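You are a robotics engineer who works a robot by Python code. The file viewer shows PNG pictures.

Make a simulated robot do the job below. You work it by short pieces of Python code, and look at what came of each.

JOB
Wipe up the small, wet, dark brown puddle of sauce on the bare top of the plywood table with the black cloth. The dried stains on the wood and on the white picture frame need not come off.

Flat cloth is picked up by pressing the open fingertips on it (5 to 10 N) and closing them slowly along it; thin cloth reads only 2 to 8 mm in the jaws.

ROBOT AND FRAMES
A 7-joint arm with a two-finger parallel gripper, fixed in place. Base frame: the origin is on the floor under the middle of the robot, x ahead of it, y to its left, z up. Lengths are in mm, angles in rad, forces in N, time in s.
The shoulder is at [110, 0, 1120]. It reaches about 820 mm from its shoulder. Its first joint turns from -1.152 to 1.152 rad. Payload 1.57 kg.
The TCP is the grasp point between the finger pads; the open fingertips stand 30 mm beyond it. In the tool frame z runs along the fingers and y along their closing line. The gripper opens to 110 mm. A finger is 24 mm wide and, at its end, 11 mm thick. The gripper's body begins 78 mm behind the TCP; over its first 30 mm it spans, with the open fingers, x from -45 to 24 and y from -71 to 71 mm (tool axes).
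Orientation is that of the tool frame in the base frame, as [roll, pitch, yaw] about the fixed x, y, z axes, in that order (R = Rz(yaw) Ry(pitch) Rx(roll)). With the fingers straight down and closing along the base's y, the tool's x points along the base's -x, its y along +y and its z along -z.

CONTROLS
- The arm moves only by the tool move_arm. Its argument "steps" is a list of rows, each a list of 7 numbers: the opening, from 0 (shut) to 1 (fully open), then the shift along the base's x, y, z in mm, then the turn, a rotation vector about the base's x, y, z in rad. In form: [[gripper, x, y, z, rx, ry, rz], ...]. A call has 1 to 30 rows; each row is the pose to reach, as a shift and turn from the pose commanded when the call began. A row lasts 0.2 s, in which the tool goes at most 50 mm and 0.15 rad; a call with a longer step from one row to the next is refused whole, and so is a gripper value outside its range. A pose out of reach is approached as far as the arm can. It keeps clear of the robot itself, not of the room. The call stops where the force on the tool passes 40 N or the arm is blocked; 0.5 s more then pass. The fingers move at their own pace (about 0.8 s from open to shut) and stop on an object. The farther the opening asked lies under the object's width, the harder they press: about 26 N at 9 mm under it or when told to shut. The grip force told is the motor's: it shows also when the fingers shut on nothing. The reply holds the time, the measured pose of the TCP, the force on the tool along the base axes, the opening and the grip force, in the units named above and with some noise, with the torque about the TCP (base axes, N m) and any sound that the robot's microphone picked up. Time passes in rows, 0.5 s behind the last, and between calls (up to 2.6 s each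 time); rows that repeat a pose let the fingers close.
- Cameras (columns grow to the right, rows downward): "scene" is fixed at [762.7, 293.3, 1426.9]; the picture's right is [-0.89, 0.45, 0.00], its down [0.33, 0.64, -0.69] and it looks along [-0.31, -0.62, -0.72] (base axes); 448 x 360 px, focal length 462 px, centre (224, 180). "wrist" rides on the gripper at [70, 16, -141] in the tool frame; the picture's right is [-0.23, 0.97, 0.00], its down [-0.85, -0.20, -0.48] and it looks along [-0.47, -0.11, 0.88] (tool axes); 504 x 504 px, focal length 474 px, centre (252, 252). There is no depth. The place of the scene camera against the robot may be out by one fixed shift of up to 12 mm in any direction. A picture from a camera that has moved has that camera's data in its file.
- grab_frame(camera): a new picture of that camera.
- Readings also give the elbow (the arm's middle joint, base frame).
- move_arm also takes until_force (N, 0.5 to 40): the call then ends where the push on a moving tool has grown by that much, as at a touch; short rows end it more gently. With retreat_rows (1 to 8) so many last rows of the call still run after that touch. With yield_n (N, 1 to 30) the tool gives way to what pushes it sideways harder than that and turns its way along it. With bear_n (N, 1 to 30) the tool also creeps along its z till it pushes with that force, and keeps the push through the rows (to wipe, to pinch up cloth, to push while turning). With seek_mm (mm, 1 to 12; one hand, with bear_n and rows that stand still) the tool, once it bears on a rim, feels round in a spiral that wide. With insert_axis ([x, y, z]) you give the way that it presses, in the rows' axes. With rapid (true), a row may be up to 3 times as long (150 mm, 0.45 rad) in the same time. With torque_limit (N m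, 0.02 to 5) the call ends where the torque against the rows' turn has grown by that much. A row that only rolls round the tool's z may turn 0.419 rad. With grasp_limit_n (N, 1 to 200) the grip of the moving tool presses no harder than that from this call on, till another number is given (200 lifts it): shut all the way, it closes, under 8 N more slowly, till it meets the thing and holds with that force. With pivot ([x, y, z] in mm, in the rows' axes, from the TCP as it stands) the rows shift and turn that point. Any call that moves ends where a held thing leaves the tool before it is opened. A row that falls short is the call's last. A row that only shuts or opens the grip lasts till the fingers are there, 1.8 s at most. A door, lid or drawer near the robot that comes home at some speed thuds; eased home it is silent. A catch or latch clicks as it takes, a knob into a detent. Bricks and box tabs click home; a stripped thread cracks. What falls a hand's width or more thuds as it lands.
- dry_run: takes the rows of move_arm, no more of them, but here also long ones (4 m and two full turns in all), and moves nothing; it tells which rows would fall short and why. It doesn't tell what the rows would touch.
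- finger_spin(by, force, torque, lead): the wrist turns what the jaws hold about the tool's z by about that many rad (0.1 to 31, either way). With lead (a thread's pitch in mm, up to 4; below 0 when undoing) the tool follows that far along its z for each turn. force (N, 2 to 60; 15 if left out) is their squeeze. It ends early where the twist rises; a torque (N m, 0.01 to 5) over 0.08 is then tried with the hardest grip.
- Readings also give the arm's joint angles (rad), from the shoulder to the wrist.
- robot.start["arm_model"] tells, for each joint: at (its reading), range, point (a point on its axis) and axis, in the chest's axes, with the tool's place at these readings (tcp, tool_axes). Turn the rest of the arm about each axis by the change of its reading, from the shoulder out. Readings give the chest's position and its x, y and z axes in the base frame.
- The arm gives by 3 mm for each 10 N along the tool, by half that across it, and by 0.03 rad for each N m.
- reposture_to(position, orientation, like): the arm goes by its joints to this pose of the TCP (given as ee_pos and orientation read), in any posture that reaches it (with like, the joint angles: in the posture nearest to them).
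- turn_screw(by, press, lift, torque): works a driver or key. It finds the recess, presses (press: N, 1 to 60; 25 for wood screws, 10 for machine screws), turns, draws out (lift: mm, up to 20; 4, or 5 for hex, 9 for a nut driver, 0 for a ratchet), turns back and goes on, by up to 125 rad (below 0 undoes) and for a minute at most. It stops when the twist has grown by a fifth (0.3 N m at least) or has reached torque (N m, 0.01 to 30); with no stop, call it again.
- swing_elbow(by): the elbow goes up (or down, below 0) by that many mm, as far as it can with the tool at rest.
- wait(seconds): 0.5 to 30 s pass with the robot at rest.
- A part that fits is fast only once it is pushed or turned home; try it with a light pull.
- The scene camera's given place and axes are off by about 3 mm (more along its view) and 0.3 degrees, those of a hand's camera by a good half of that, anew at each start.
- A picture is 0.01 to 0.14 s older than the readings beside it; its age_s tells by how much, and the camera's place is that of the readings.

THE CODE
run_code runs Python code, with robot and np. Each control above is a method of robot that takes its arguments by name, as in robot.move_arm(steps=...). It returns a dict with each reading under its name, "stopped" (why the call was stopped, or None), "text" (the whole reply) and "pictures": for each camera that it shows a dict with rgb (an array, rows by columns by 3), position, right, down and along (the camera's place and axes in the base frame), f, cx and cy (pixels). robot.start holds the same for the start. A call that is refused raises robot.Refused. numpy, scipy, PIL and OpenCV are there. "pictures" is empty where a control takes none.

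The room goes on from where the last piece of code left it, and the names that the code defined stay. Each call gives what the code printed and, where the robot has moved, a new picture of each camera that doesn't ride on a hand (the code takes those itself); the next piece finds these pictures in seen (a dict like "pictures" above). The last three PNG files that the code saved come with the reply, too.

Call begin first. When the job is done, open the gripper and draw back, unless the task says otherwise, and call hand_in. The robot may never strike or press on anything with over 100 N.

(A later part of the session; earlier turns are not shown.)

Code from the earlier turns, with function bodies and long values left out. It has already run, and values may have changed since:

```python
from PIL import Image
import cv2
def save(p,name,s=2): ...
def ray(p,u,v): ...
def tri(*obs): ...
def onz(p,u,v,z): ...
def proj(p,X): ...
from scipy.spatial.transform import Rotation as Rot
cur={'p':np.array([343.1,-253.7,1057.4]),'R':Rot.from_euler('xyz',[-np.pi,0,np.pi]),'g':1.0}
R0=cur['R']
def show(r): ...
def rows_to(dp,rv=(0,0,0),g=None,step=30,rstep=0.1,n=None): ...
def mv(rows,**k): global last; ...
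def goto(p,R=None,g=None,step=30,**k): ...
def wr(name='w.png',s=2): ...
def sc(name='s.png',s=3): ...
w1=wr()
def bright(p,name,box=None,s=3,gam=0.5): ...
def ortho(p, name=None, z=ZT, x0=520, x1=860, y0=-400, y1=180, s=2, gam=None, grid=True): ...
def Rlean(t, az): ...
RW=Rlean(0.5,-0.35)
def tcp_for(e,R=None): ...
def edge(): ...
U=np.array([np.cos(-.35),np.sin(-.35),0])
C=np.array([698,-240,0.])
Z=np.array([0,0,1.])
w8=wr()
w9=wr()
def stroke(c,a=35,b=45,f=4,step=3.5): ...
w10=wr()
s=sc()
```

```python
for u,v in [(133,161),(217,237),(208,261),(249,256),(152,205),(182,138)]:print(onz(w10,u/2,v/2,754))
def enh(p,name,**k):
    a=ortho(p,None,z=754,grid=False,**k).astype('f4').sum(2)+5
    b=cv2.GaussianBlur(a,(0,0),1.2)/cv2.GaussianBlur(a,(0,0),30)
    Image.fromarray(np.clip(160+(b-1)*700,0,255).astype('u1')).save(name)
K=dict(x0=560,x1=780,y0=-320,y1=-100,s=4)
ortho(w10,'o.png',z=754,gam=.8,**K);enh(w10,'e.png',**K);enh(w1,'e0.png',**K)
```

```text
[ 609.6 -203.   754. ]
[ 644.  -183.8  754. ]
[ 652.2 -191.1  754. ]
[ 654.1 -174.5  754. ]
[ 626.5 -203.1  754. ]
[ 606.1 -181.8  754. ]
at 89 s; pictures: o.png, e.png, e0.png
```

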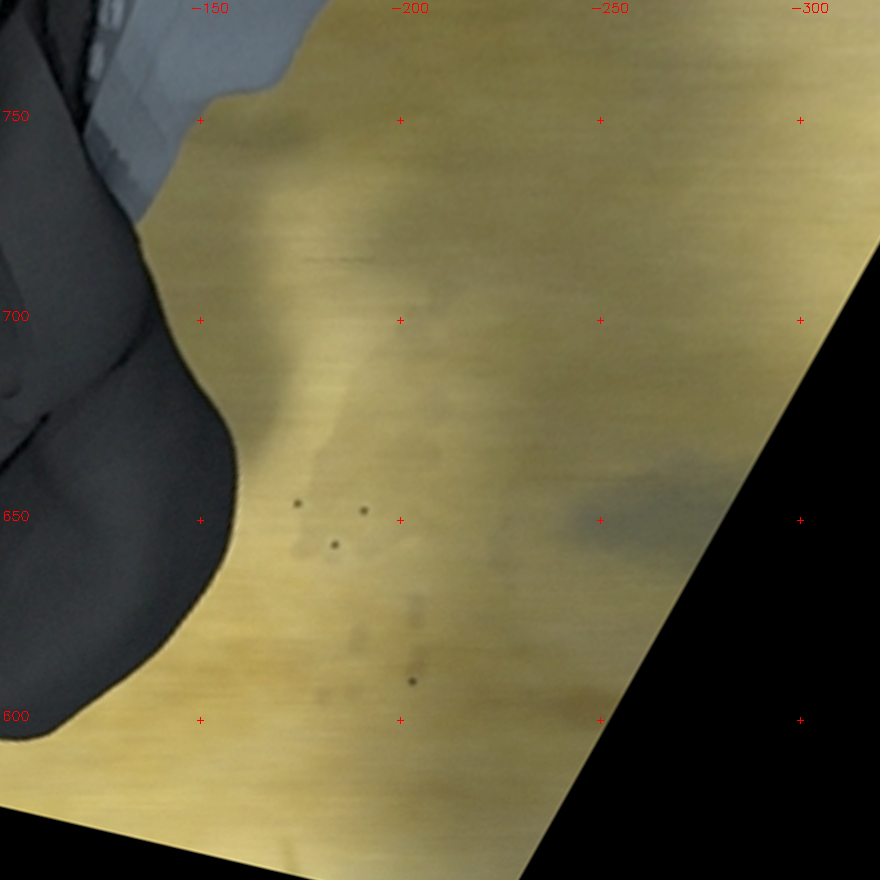

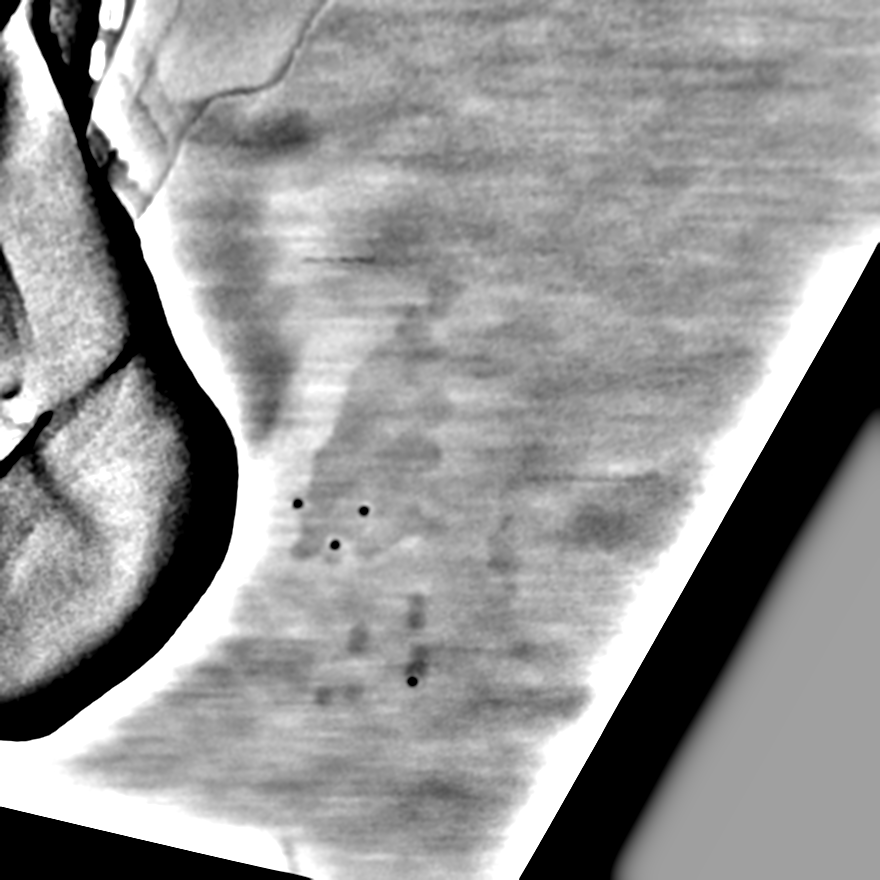

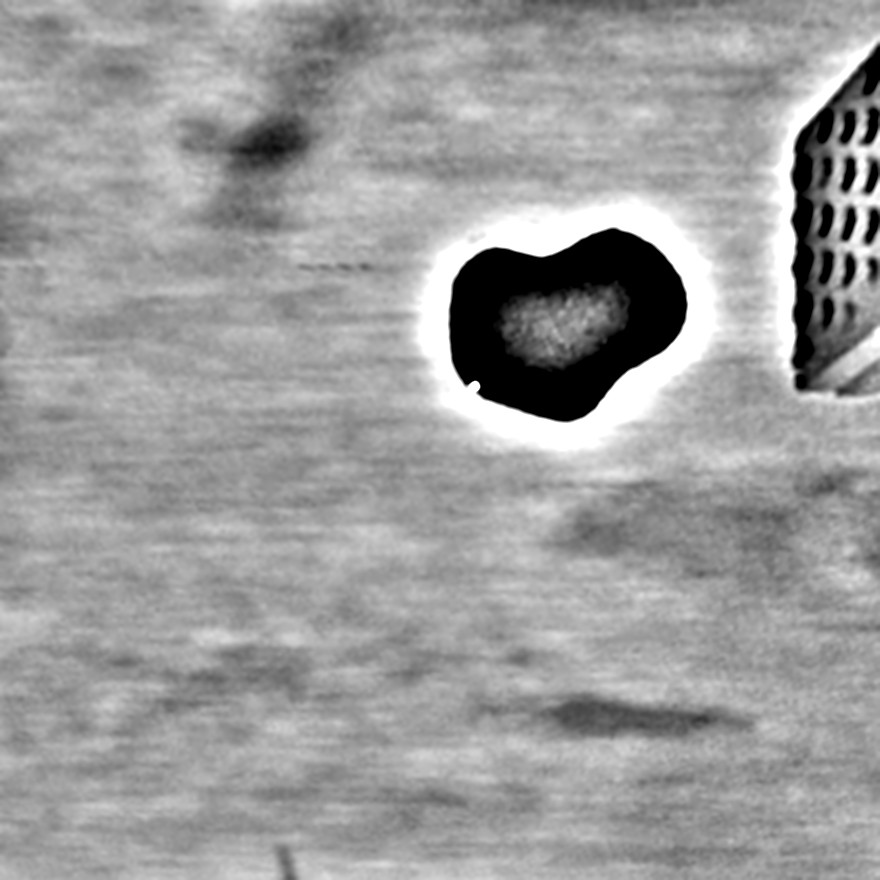

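```python
def rel(p,R):return [0.,*map(float,np.array(p)-cur['p']),*map(float,(R*cur['R'].inv()).as_rotvec())]
for sgn in (1,-1):
    rows=[[0.,0,0,0,0,0,sgn*a] for a in (1.0,2.0,2.6,2.9,3.1)]
    print(sgn,robot.dry_run(steps=rows)['text'])
R=Rlean(0.0,0)
goto([620,-150,990],R,step=15)
for sgn in (1,-1):
    rows=[[0.,0,0,0,0,0,sgn*a] for a in (1.0,2.0,2.6,2.9,3.1)]
    print(sgn,robot.dry_run(steps=rows)['text'])
```

```text
1 every row is in reach
-1 every row is in reach
time_s: 91.3 | ee_pos: [616.6, -151.5, 989.0] | orientation: [-3.139, -0.001, -3.138] | ft_force: [0.1, -0.4, -0.1] | wrist_torque: [-0.03, 0.0, -0.09] | width: 9.9 | gripper_force: 21.8 | joint angles: [0.246, 0.951, 0.103, 1.014, -0.094, 1.18, -0.155] | elbow: [389.6, -67.5, 1294.0] | joints allow a turn about the tool's z of: [3.491, -3.316] | chest position: [111.4, -0.7, 1120.8] | chest axes: [[1.0, 0.0, 0.0], [0.0, 1.0, 0.0], [0.0, 0.0, 1.0]]
1 every row is in reach
-1 every row is in reach
at 91 s; pictures: scene
```

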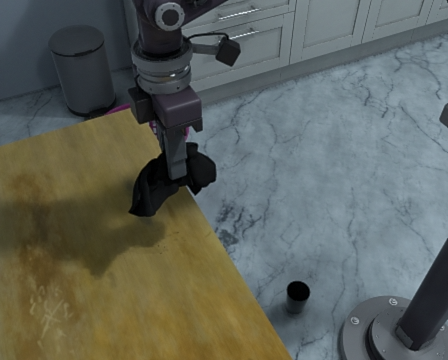

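```python
AZ=-0.55
RV=Rot.from_euler('z',AZ+np.pi)*R0
a=AZ+np.pi
mv([[0,0,0,-40*(i+1)/24,0,0,a*(i+1)/24] for i in range(24)])
RW2=Rlean(0.45,AZ)*Rot.from_euler('z',np.pi)
E2=np.array([-12,0,30.])
def tcp2(e):return np.array(e,float)-RW2.apply(E2)
for e in ([740,-240,756],[730,-275,756],[710,-200,756],[600,-170,756],[600,-215,756]):
    print(e,robot.dry_run(steps=[rel(tcp2([660,-200,880]),RW2),rel(tcp2(e),RW2)])['text'])
s=sc();bright(s,'s.png',(50,100,270,300),s=5);w11=wr()
```

```text
time_s: 99.2 | ee_pos: [615.8, -150.8, 948.2] | orientation: [3.14, 0.001, -0.548] | ft_force: [-0.1, 0.4, -1.5] | wrist_torque: [-0.02, 0.03, -0.06] | width: 9.0 | gripper_force: 19.6 | joint angles: [0.506, 1.04, 0.665, 1.176, -0.632, 1.126, -2.414] | elbow: [379.8, -130.1, 1271.2] | joints allow a turn about the tool's z of: [6.109, -0.698] | chest position: [111.4, -0.7, 1120.8] | chest axes: [[1.0, 0.0, 0.0], [0.0, 1.0, 0.0], [0.0, 0.0, 1.0]]
[740, -240, 756] every row is in reach
[730, -275, 756] every row is in reach
[710, -200, 756] every row is in reach
[600, -170, 756] every row is in reach
[600, -215, 756] every row is in reach
at 100 s; pictures: scene, s.png, w.png
```

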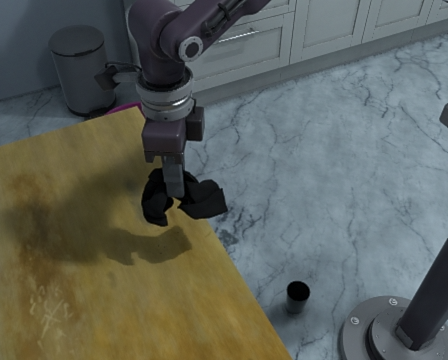

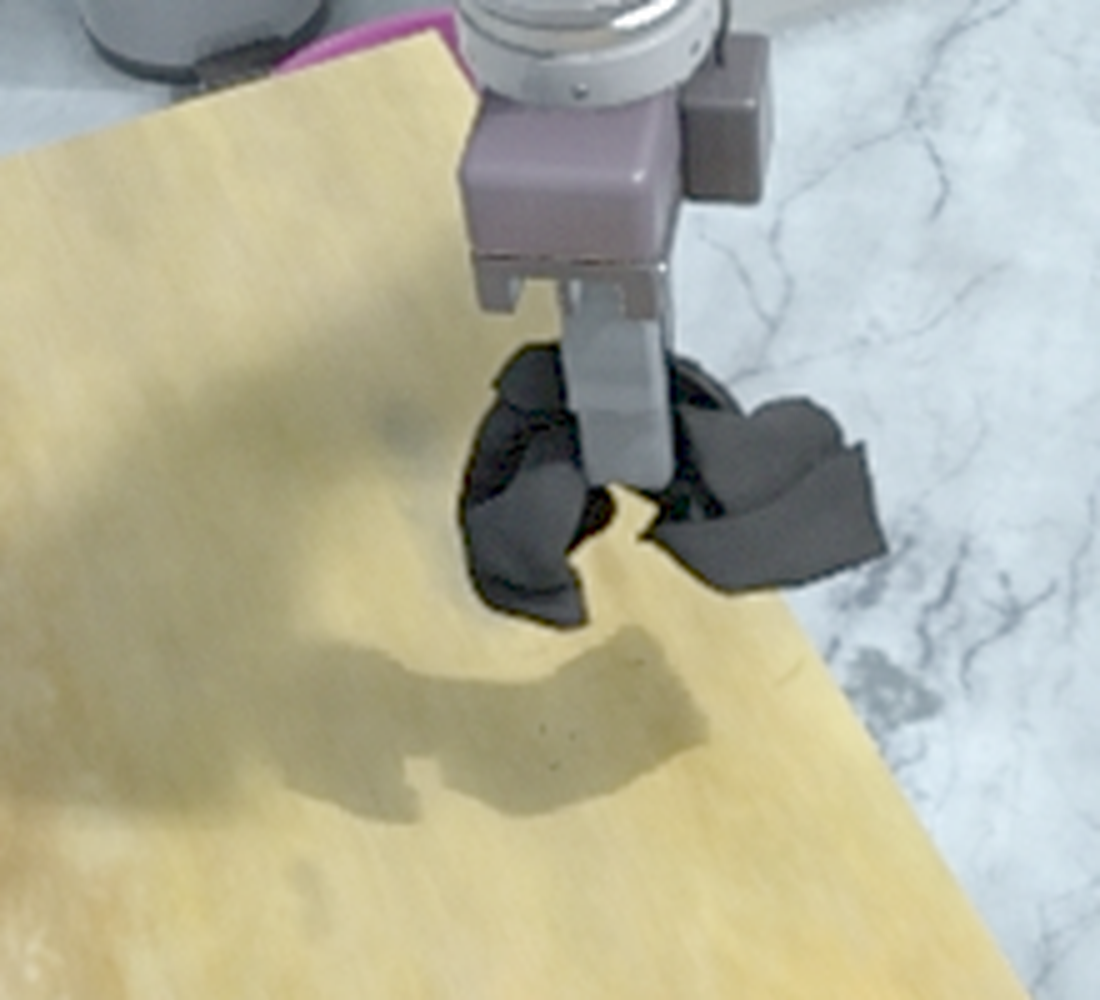

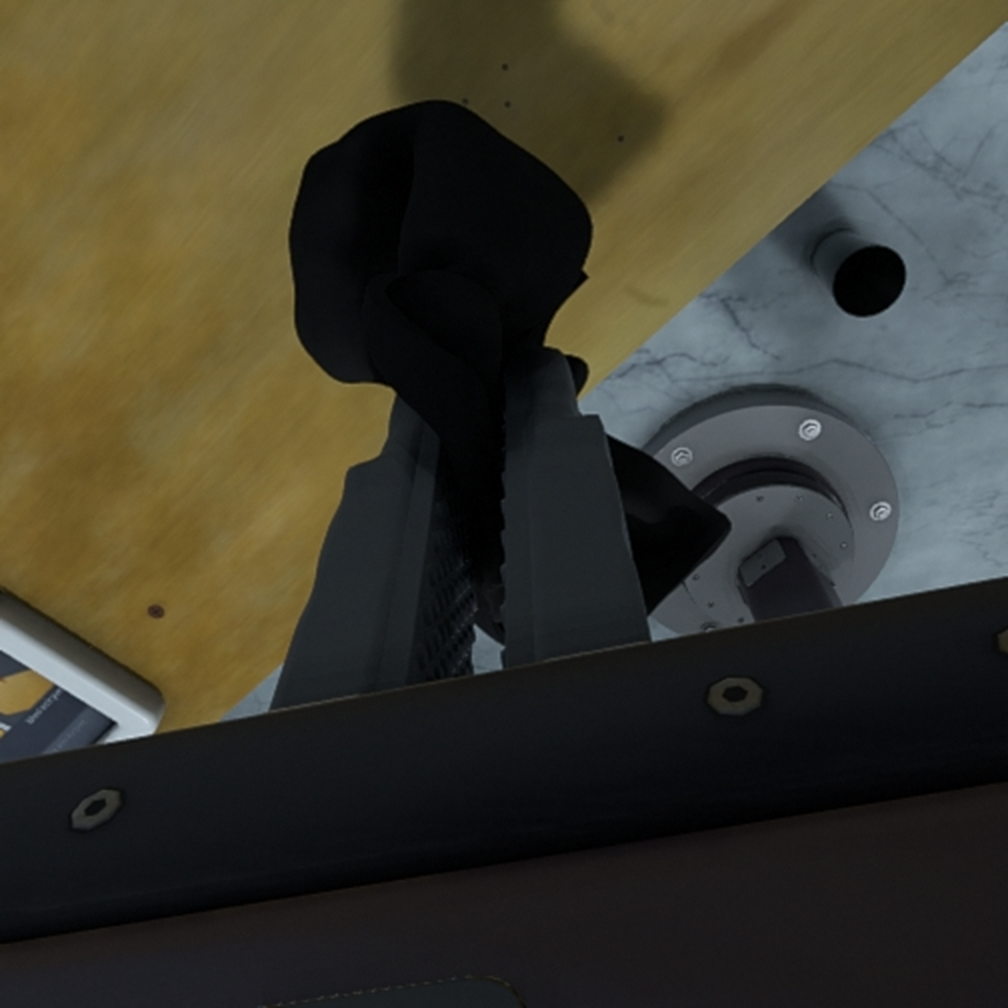

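```python
def edge2():return (cur['p']+cur['R'].apply(E2)).round(1)
RW2=Rlean(0.55,AZ)*Rot.from_euler('z',np.pi)
goto(tcp2([740,-235,860]),RW2,step=12)
goto(tcp2([735,-228,800]),RW2,step=10)
goto(tcp2([712,-218,773]),RW2,step=6)
mv(rows_to([0,0,-22],step=2),until_force=3);print('EDGE',edge2())
s=sc();bright(s,'s0.png',(50,130,270,330),s=5)
d=np.array([615,-185,0])-edge2();d[2]=0
mv([[0,0,0,0,0,0,0]]*2+rows_to(d,n=28),bear_n=3);print('EDGE',edge2())
s=sc();bright(s,'s1.png',(50,130,270,330),s=5);w=wr();bright(w,'w.png',s=2,gam=.7)
```

```text
time_s: 104.0 | ee_pos: [738.6, -232.3, 891.9] | orientation: [-3.141, -0.552, -0.548] | ft_force: [-0.3, -0.4, -1.0] | wrist_torque: [0.0, -0.01, -0.07] | width: 9.0 | gripper_force: 20.2 | joint angles: [0.375, 1.218, 0.283, 1.108, -0.988, 0.445, -2.112] | elbow: [415.2, -112.9, 1214.3] | joints allow a turn about the tool's z of: [6.109, -1.047] | chest position: [111.4, -0.7, 1120.8] | chest axes: [[1.0, 0.0, 0.0], [0.0, 1.0, 0.0], [0.0, 0.0, 1.0]]
time_s: 105.8 | ee_pos: [728.9, -227.2, 832.4] | orientation: [-3.141, -0.552, -0.548] | ft_force: [0.0, 0.1, 0.5] | wrist_torque: [-0.01, 0.02, -0.02] | width: 9.0 | gripper_force: 19.2 | joint angles: [0.304, 1.304, 0.098, 1.157, -1.026, 0.26, -1.948] | elbow: [426.7, -97.2, 1182.8] | joints allow a turn about the tool's z of: [6.109, -1.222] | chest position: [111.4, -0.7, 1120.8] | chest axes: [[1.0, 0.0, 0.0], [0.0, 1.0, 0.0], [0.0, 0.0, 1.0]]
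time_s: 107.6 | ee_pos: [708.2, -213.1, 803.2] | orientation: [-3.141, -0.545, -0.551] | ft_force: [-0.2, 0.3, -0.7] | wrist_torque: [0.0, 0.02, -0.04] | width: 9.0 | gripper_force: 19.4 | joint angles: [0.169, 1.325, -0.155, 1.281, -0.972, 0.051, -1.801] | elbow: [436.2, -61.0, 1176.7] | joints allow a turn about the tool's z of: [6.283, -1.92] | chest position: [111.4, -0.7, 1120.8] | chest axes: [[1.0, 0.0, 0.0], [0.0, 1.0, 0.0], [0.0, 0.0, 1.0]]
time_s: 110.3 | ee_pos: [708.5, -214.2, 787.9] | orientation: [-3.141, -0.545, -0.551] | ft_force: [0.0, -1.1, 1.7] | wrist_torque: [-0.04, 0.0, -0.04] | width: 9.0 | gripper_force: 19.6 | joint angles: [0.162, 1.37, -0.18, 1.248, -0.965, 0.031, -1.785] | elbow: [439.7, -56.2, 1160.4] | joints allow a turn about the tool's z of: [6.283, -2.443] | chest position: [111.4, -0.7, 1120.8] | chest axes: [[1.0, 0.0, 0.0], [0.0, 1.0, 0.0], [0.0, 0.0, 1.0]] | stopped in row 11: the force on the tool changed by as much as was asked; the commanded pose now lies on the row's line, as far along as the tool got
EDGE [ 713. -217.  756.]
time_s: 117.0 | ee_pos: [616.7, -185.6, 785.6] | orientation: [-3.135, -0.562, -0.553] | ft_force: [3.9, -1.3, 14.7] | wrist_torque: [0.02, -0.24, -0.08] | width: 9.0 | gripper_force: 20.3 | joint angles: [-0.18, 1.372, -0.599, 1.765, -0.503, -0.476, -1.897] | elbow: [440.3, 44.4, 1164.7] | joints allow a turn about the tool's z of: [6.283, -2.094] | chest position: [111.2, -0.7, 1120.8] | chest axes: [[1.0, 0.0, 0.0002], [0.0, 1.0, 0.0], [-0.0002, 0.0, 1.0]]
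EDGE [ 621.8 -188.5  753.8]
at 117 s; pictures: scene, s.png, s1.png, w.png
```

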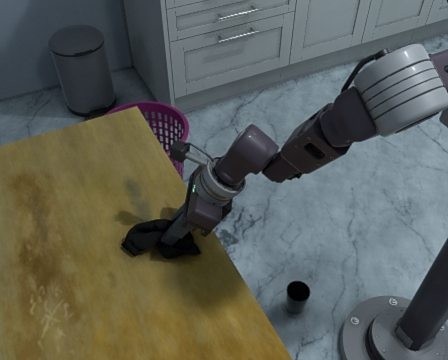

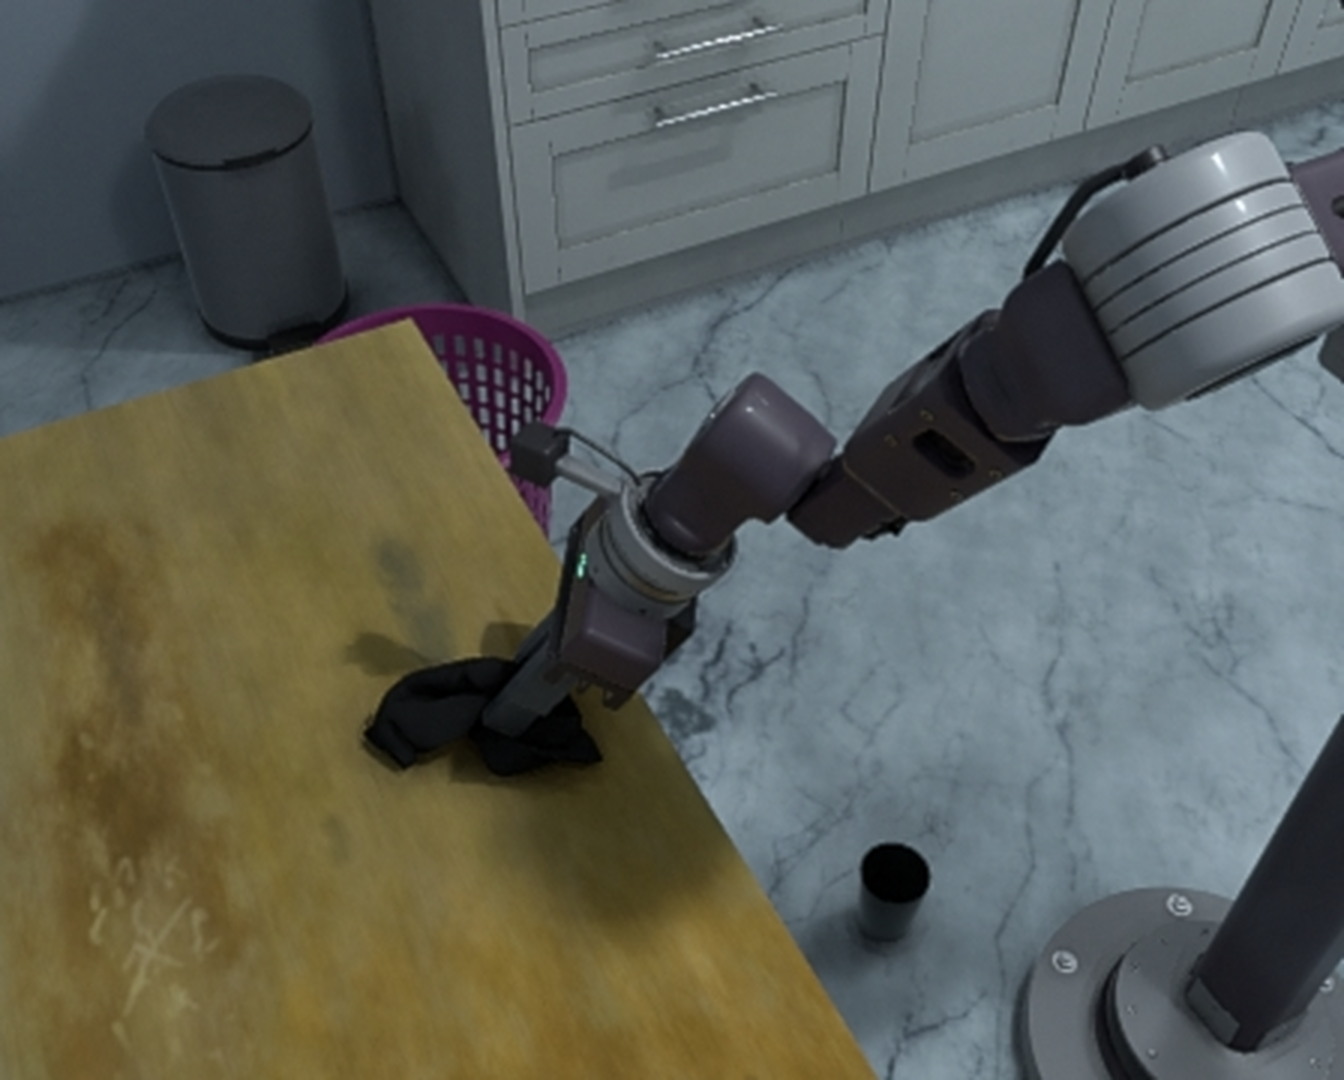

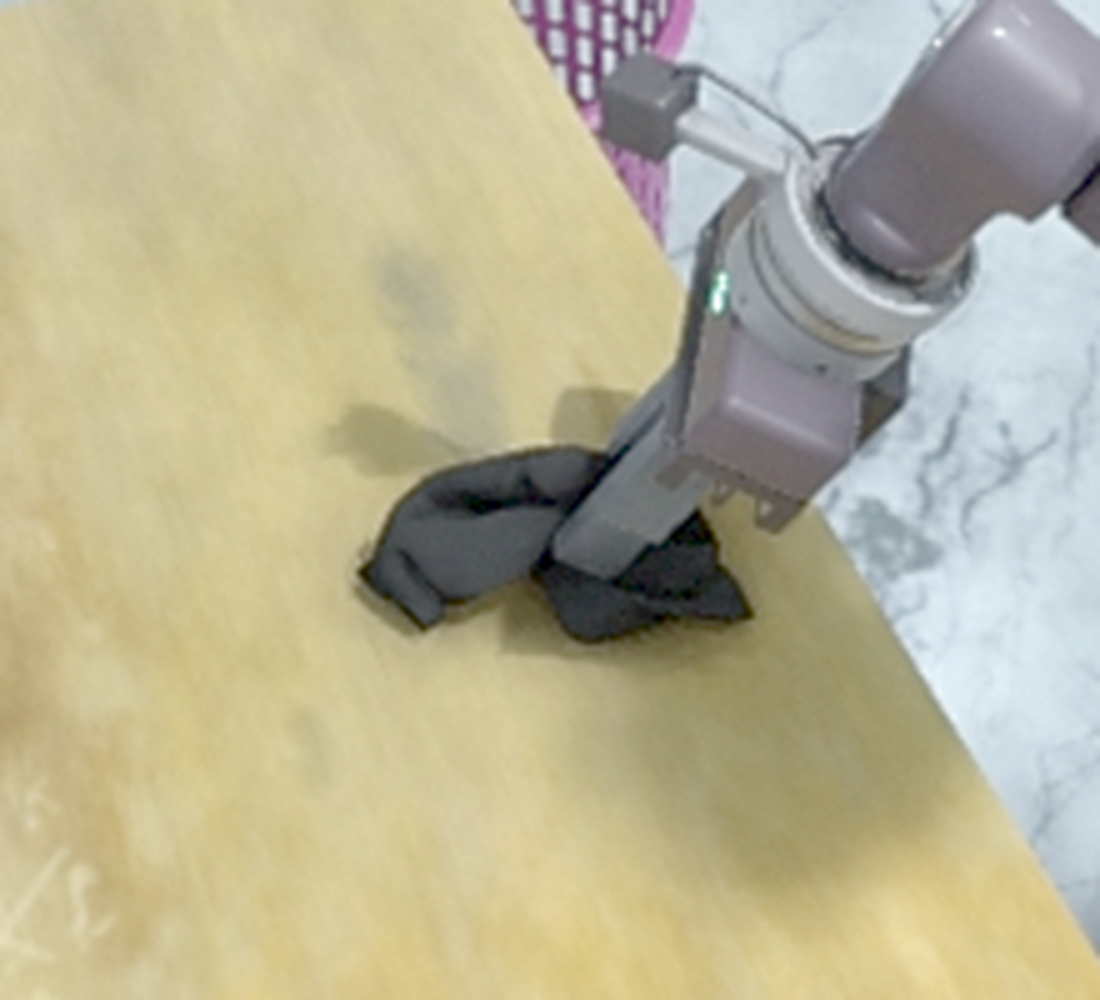

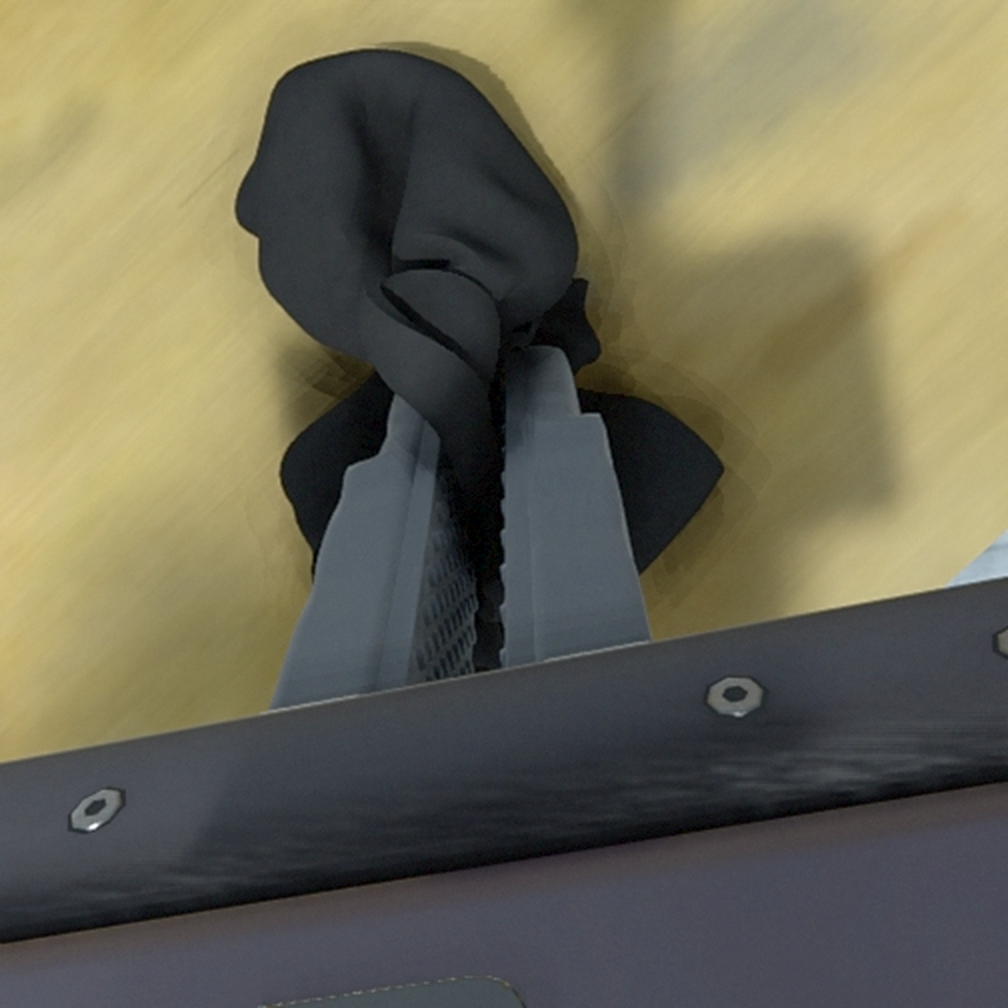

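```python
mv(rows_to([-20,-6,0],n=7),bear_n=3);print('EDGE',edge2())
mv(rows_to([0,0,110],step=10))
RV=Rlean(0.15,AZ)*Rot.from_euler('z',np.pi)
goto([700,-110,980],RV,step=12)
w12=wr();ortho(w12,'o.png',z=754,gam=.8,**K);enh(w12,'e.png',**K)
```

```text
time_s: 119.1 | ee_pos: [595.9, -190.5, 785.7] | orientation: [-3.138, -0.556, -0.555] | ft_force: [3.0, 1.2, 9.8] | wrist_torque: [0.09, -0.21, -0.04] | width: 9.1 | gripper_force: 19.4 | joint angles: [-0.187, 1.37, -0.618, 1.852, -0.475, -0.557, -1.936] | elbow: [440.3, 47.3, 1163.6] | joints allow a turn about the tool's z of: [6.283, -2.094] | chest position: [111.3, -0.6, 1120.8] | chest axes: [[1.0, 0.0, 0.0001], [0.0, 1.0, -0.0001], [-0.0001, 0.0001, 1.0]]
EDGE [ 600.8 -193.4  753.9]
time_s: 121.8 | ee_pos: [593.7, -190.7, 893.8] | orientation: [3.138, -0.549, -0.55] | ft_force: [1.0, -0.2, -0.7] | wrist_torque: [0.03, 0.01, -0.03] | width: 9.0 | gripper_force: 19.1 | joint angles: [-0.162, 1.025, -0.609, 1.99, -0.714, -0.398, -1.899] | elbow: [403.8, 33.4, 1277.3] | joints allow a turn about the tool's z of: [6.283, -2.094] | chest position: [111.4, -0.7, 1120.8] | chest axes: [[1.0, 0.0, 0.0], [0.0, 1.0, 0.0], [0.0, 0.0, 1.0]]
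time_s: 125.1 | ee_pos: [700.5, -107.4, 979.5] | orientation: [-3.139, -0.148, -0.554] | ft_force: [0.3, -0.1, 0.6] | wrist_torque: [-0.04, 0.01, -0.05] | width: 9.0 | gripper_force: 20.2 | joint angles: [0.297, 1.161, 0.721, 0.768, -0.766, 1.267, -2.372] | elbow: [419.6, -75.2, 1235.2] | joints allow a turn about the tool's z of: [5.76, -0.698] | chest position: [111.4, -0.7, 1120.8] | chest axes: [[1.0, 0.0, 0.0], [0.0, 1.0, 0.0], [0.0, 0.0, 1.0]]
at 125 s; pictures: scene, w.png, o.png, e.png
```

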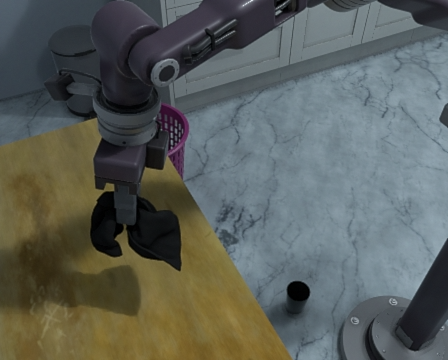

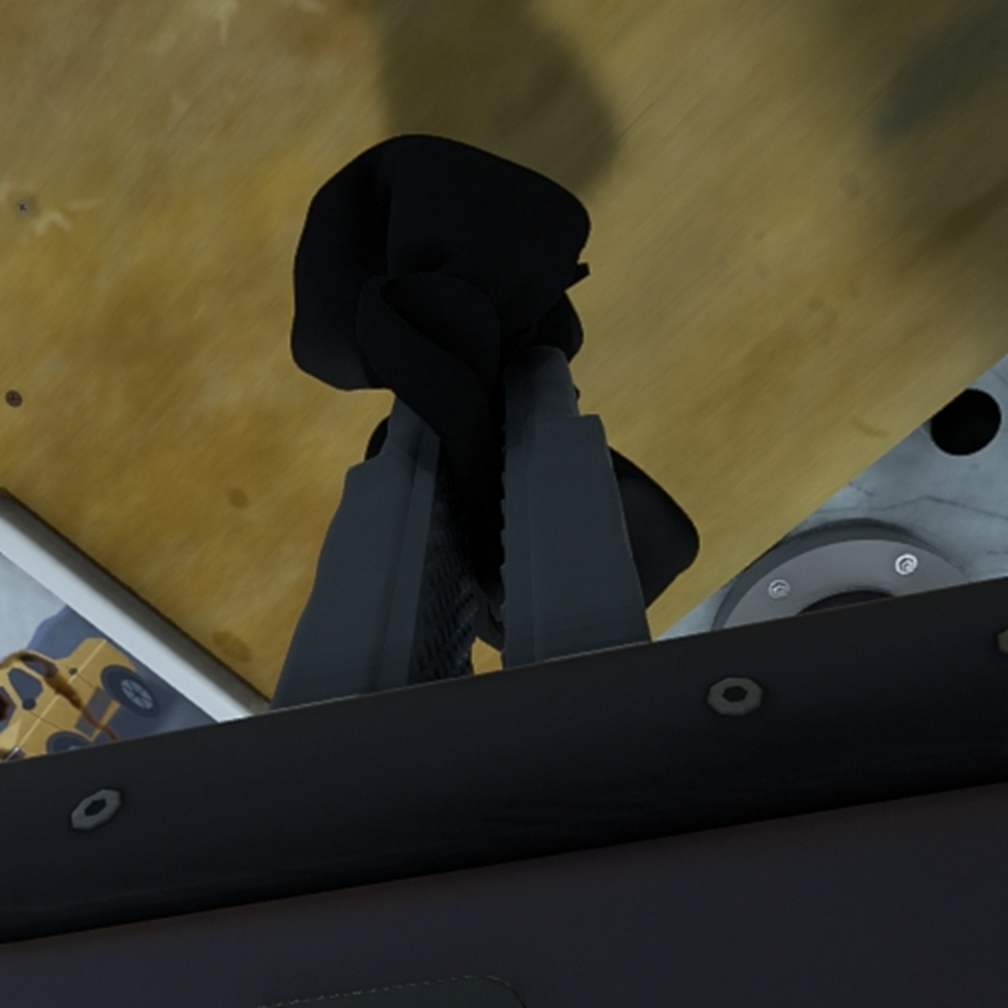

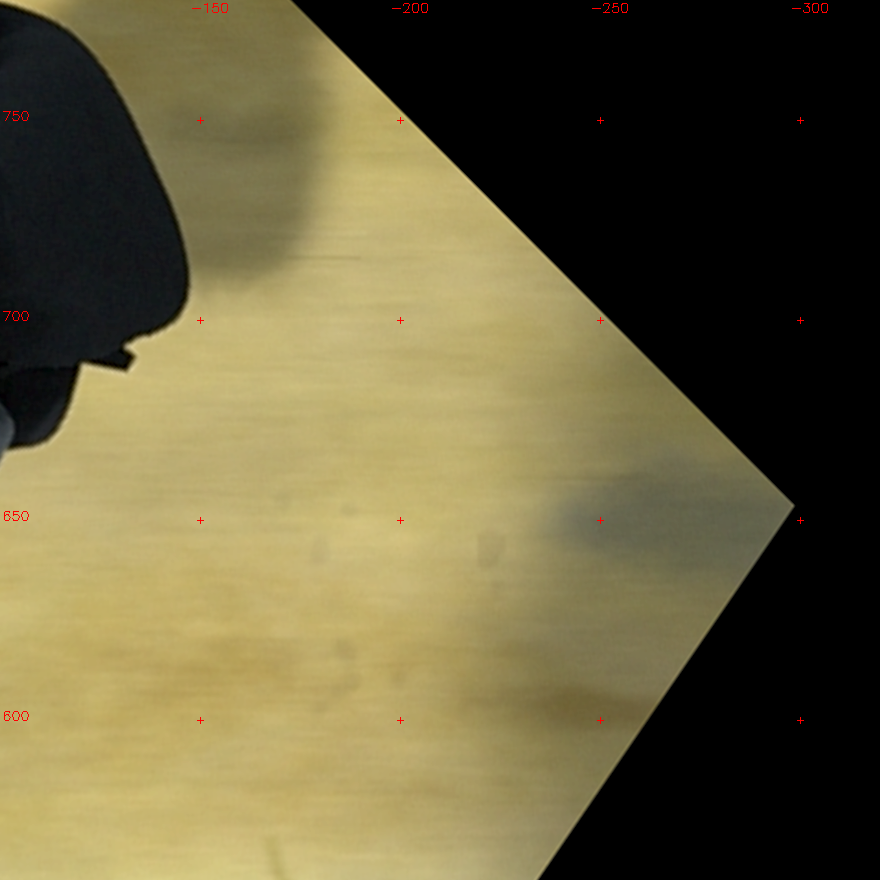

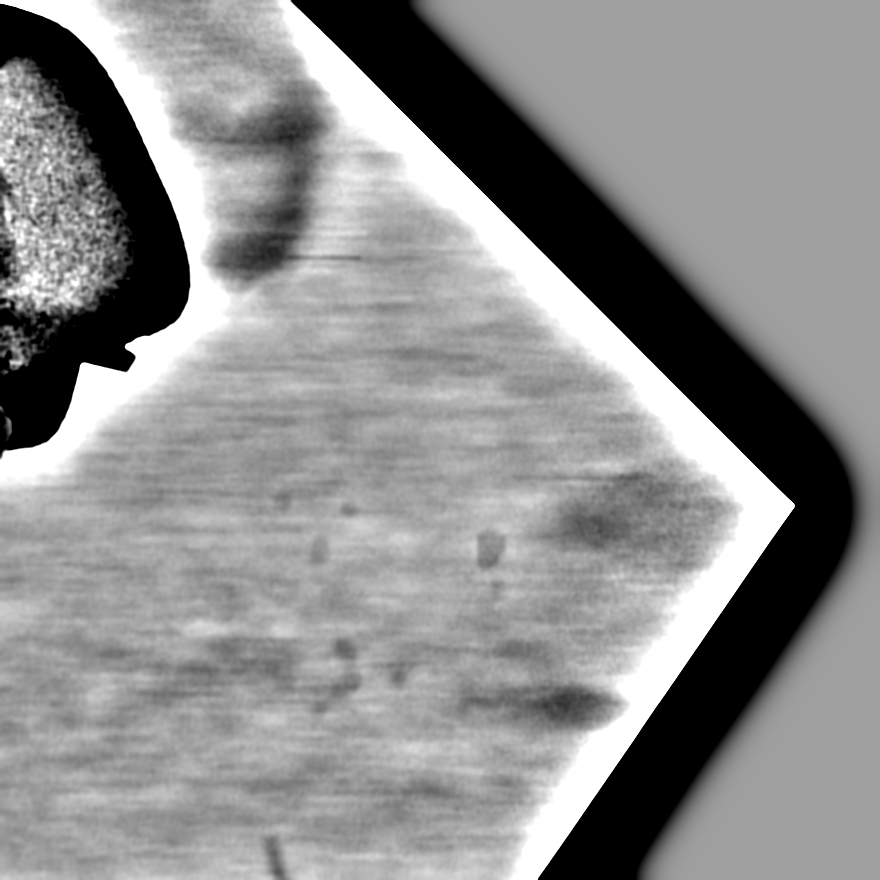

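```python
goto(tcp2([745,-262,870]),RW2,step=12)
goto(tcp2([745,-262,800]),RW2,step=10)
goto(tcp2([728,-256,773]),RW2,step=6)
mv(rows_to([0,0,-22],step=2),until_force=3);print('EDGE',edge2())
d=np.array([620,-217,0])-edge2();d[2]=0
mv([[0,0,0,0,0,0,0]]*2+rows_to(d,n=28),bear_n=3);print('EDGE',edge2())
mv(rows_to([0,0,110],step=10))
goto([690,-150,990],Rlean(0.25,AZ)*Rot.from_euler('z',np.pi),step=12)
w13=wr();ortho(w13,'o.png',z=754,gam=.8,**K);enh(w13,'e.png',**K)
```

```text
time_s: 129.2 | ee_pos: [737.6, -259.7, 902.8] | orientation: [3.136, -0.55, -0.548] | ft_force: [-0.6, -1.7, -0.8] | wrist_torque: [-0.01, 0.0, -0.04] | width: 9.0 | gripper_force: 19.5 | joint angles: [0.469, 1.25, 0.435, 1.019, -1.047, 0.548, -2.204] | elbow: [406.7, -137.4, 1203.6] | joints allow a turn about the tool's z of: [6.109, -0.873] | chest position: [111.4, -0.7, 1120.8] | chest axes: [[1.0, 0.0, 0.0], [0.0, 1.0, 0.0], [0.0, 0.0, 1.0]]
time_s: 131.3 | ee_pos: [742.9, -261.0, 829.4] | orientation: [-3.136, -0.55, -0.546] | ft_force: [-0.4, -1.6, -0.5] | wrist_torque: [0.01, 0.01, -0.02] | width: 9.0 | gripper_force: 20.1 | joint angles: [0.443, 1.421, 0.396, 0.902, -1.086, 0.471, -2.182] | elbow: [416.6, -134.0, 1147.5] | joints allow a turn about the tool's z of: [5.934, -0.873] | chest position: [111.4, -0.7, 1120.8] | chest axes: [[1.0, 0.0, 0.0], [0.0, 1.0, 0.0], [0.0, 0.0, 1.0]]
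time_s: 132.9 | ee_pos: [721.5, -252.6, 805.9] | orientation: [3.136, -0.551, -0.551] | ft_force: [-0.2, -0.4, 0.3] | wrist_torque: [0.03, 0.02, -0.04] | width: 9.0 | gripper_force: 20.3 | joint angles: [0.374, 1.382, 0.152, 1.089, -1.126, 0.267, -1.934] | elbow: [425.3, -119.7, 1157.5] | joints allow a turn about the tool's z of: [6.109, -1.222] | chest position: [111.4, -0.7, 1120.8] | chest axes: [[1.0, 0.0, 0.0], [0.0, 1.0, 0.0], [0.0, 0.0, 1.0]]
time_s: 135.8 | ee_pos: [722.3, -253.2, 787.2] | orientation: [3.136, -0.551, -0.551] | ft_force: [-1.0, 0.0, 1.9] | wrist_torque: [0.02, -0.04, -0.04] | width: 9.0 | gripper_force: 19.5 | joint angles: [0.37, 1.431, 0.141, 1.049, -1.133, 0.255, -1.925] | elbow: [425.1, -117.3, 1139.5] | joints allow a turn about the tool's z of: [6.109, -1.222] | chest position: [111.4, -0.7, 1120.8] | chest axes: [[1.0, 0.0, 0.0], [0.0, 1.0, 0.0], [0.0, 0.0, 1.0]] | stopped in row 11: the force on the tool changed by as much as was asked; the commanded pose now lies on the row's line, as far along as the tool got
EDGE [ 726.9 -256.2  755.4]
time_s: 142.1 | ee_pos: [621.7, -217.3, 784.8] | orientation: [-3.139, -0.563, -0.556] | ft_force: [3.8, -1.6, 13.0] | wrist_torque: [-0.01, -0.21, -0.07] | width: 9.0 | gripper_force: 20.4 | joint angles: [-0.091, 1.379, -0.597, 1.7, -0.576, -0.468, -1.888] | elbow: [445.2, 14.8, 1162.8] | joints allow a turn about the tool's z of: [6.283, -2.094] | chest position: [111.2, -0.7, 1120.8] | chest axes: [[1.0, 0.0, 0.0002], [0.0, 1.0, -0.0001], [-0.0002, 0.0001, 1.0]]
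EDGE [ 626.7 -220.3  753. ]
time_s: 144.7 | ee_pos: [619.4, -217.8, 889.2] | orientation: [3.134, -0.55, -0.551] | ft_force: [-0.1, -0.4, -0.7] | wrist_torque: [-0.01, 0.0, -0.03] | width: 9.0 | gripper_force: 19.5 | joint angles: [-0.04, 1.047, -0.531, 1.838, -0.836, -0.311, -1.838] | elbow: [414.7, -0.5, 1267.3] | joints allow a turn about the tool's z of: [6.283, -2.269] | chest position: [111.4, -0.7, 1120.8] | chest axes: [[1.0, 0.0, 0.0], [0.0, 1.0, 0.0], [0.0, 0.0, 1.0]]
time_s: 147.6 | ee_pos: [692.3, -149.9, 991.4] | orientation: [-3.138, -0.25, -0.555] | ft_force: [0.1, -0.1, -0.1] | wrist_torque: [0.0, -0.02, -0.02] | width: 9.0 | gripper_force: 19.8 | joint angles: [0.422, 1.054, 0.705, 1.031, -0.826, 1.073, -2.311] | elbow: [394.0, -106.5, 1270.2] | joints allow a turn about the tool's z of: [5.934, -0.873] | chest position: [111.4, -0.7, 1120.8] | chest axes: [[1.0, 0.0, 0.0], [0.0, 1.0, 0.0], [0.0, 0.0, 1.0]]
at 148 s; pictures: scene, w.png, o.png, e.png
```

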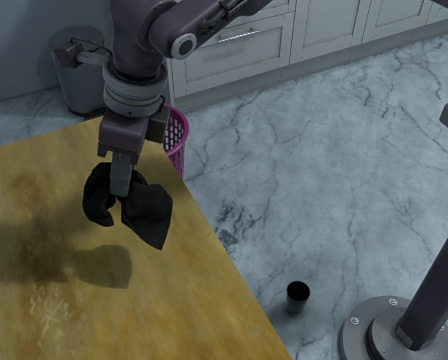

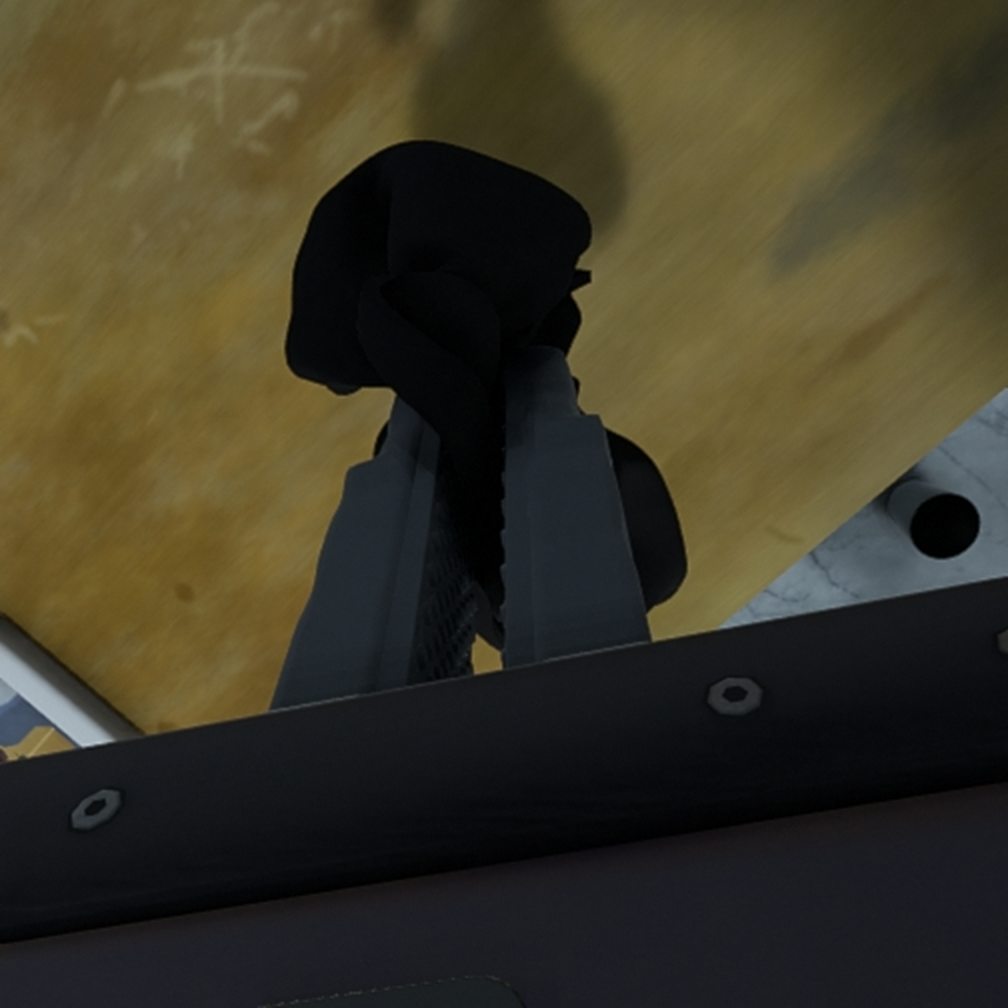

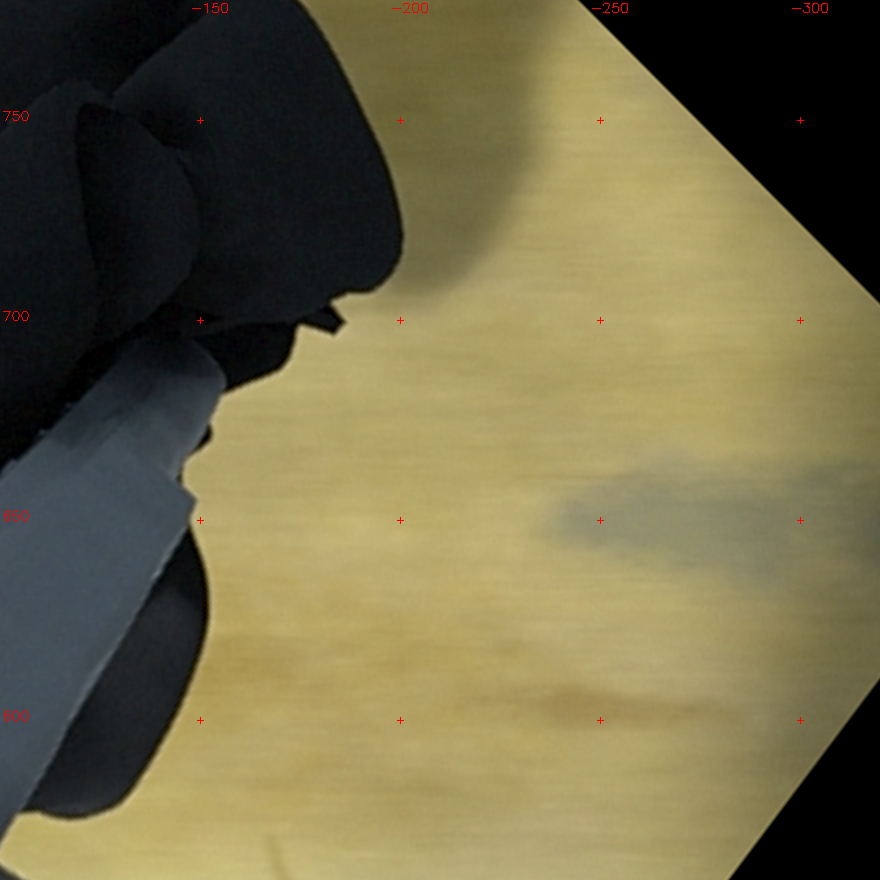

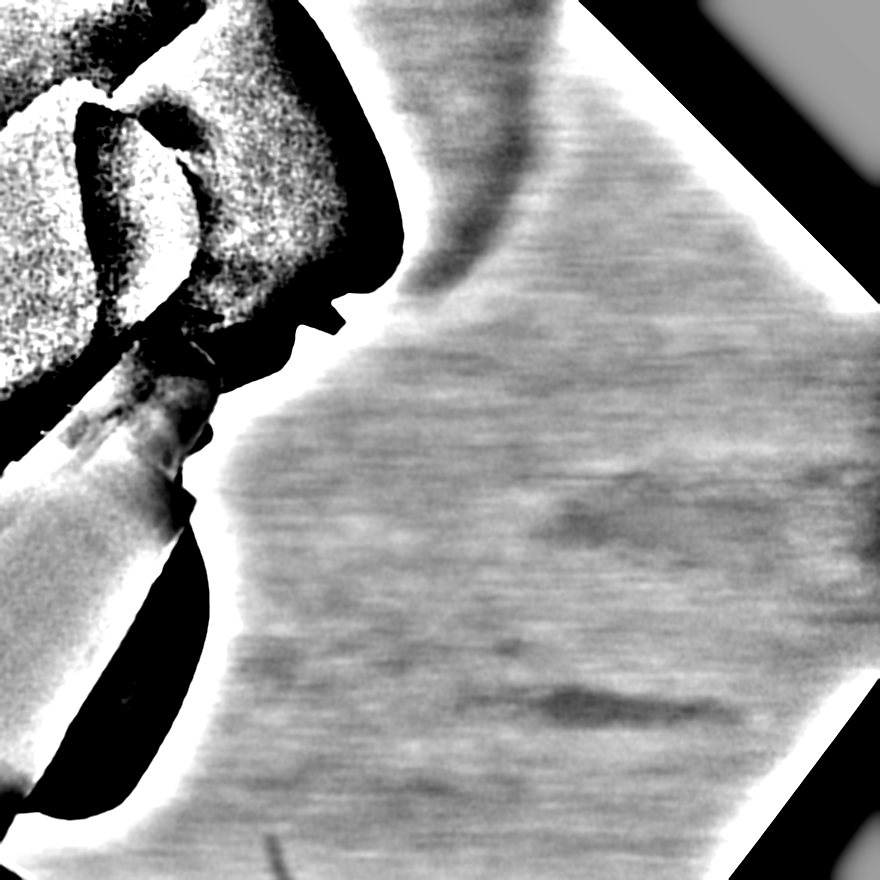

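```python
RV=Rot.from_euler('z',AZ+np.pi)*R0
goto([640,-110,960],RV,step=12)
a=AZ+np.pi
mv([[0,0,0,0,0,0,-a*(i+1)/26] for i in range(26)])
goto([674,-32,900],R0,step=12)
goto([674,-32,815],R0,step=8)
s=sc();bright(s,'s.png',(80,160,300,360),s=5);w=wr();bright(w,'w.png',s=2,gam=.7)
```

```text
time_s: 150.8 | ee_pos: [638.6, -110.1, 958.3] | orientation: [3.14, 0.002, -0.551] | ft_force: [0.0, -0.7, -0.3] | wrist_torque: [-0.02, -0.02, -0.05] | width: 9.0 | gripper_force: 20.3 | joint angles: [0.436, 1.077, 0.754, 1.094, -0.698, 1.215, -2.321] | elbow: [394.3, -112.9, 1262.5] | joints allow a turn about the tool's z of: [5.934, -0.873] | chest position: [111.4, -0.7, 1120.8] | chest axes: [[1.0, 0.0, 0.0], [0.0, 1.0, 0.0], [0.0, 0.0, 1.0]]
time_s: 156.5 | ee_pos: [637.6, -109.4, 958.8] | orientation: [-3.141, 0.0, -3.136] | ft_force: [0.0, -0.7, 0.0] | wrist_torque: [0.04, -0.03, 0.0] | width: 7.7 | gripper_force: 16.2 | joint angles: [0.185, 1.023, 0.164, 0.986, -0.155, 1.143, -0.04] | elbow: [404.0, -54.3, 1272.9] | joints allow a turn about the tool's z of: [3.316, -3.491] | chest position: [111.4, -0.7, 1120.8] | chest axes: [[1.0, 0.0, 0.0], [0.0, 1.0, 0.0], [0.0, 0.0, 1.0]]
time_s: 158.9 | ee_pos: [673.2, -30.8, 899.9] | orientation: [3.141, -0.002, -3.141] | ft_force: [0.5, 0.0, 0.2] | wrist_torque: [0.04, -0.03, 0.01] | width: 7.4 | gripper_force: 16.6 | joint angles: [0.03, 1.227, 0.182, 0.757, -0.185, 1.169, 0.105] | elbow: [432.9, -5.7, 1206.6] | joints allow a turn about the tool's z of: [3.142, -3.491] | chest position: [111.4, -0.7, 1120.8] | chest axes: [[1.0, 0.0, 0.0], [0.0, 1.0, 0.0], [0.0, 0.0, 1.0]]
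time_s: 161.4 | ee_pos: [676.2, -31.9, 815.6] | orientation: [3.141, -0.002, -3.141] | ft_force: [0.6, -0.1, -0.1] | wrist_torque: [-0.02, -0.01, 0.06] | width: 7.4 | gripper_force: 16.5 | joint angles: [0.026, 1.414, 0.183, 0.672, -0.208, 1.068, 0.105] | elbow: [447.3, -3.6, 1145.4] | joints allow a turn about the tool's z of: [3.142, -3.491] | chest position: [111.4, -0.7, 1120.8] | chest axes: [[1.0, 0.0, 0.0], [0.0, 1.0, 0.0], [0.0, 0.0, 1.0]]
at 162 s; pictures: scene, s.png, w.png
```

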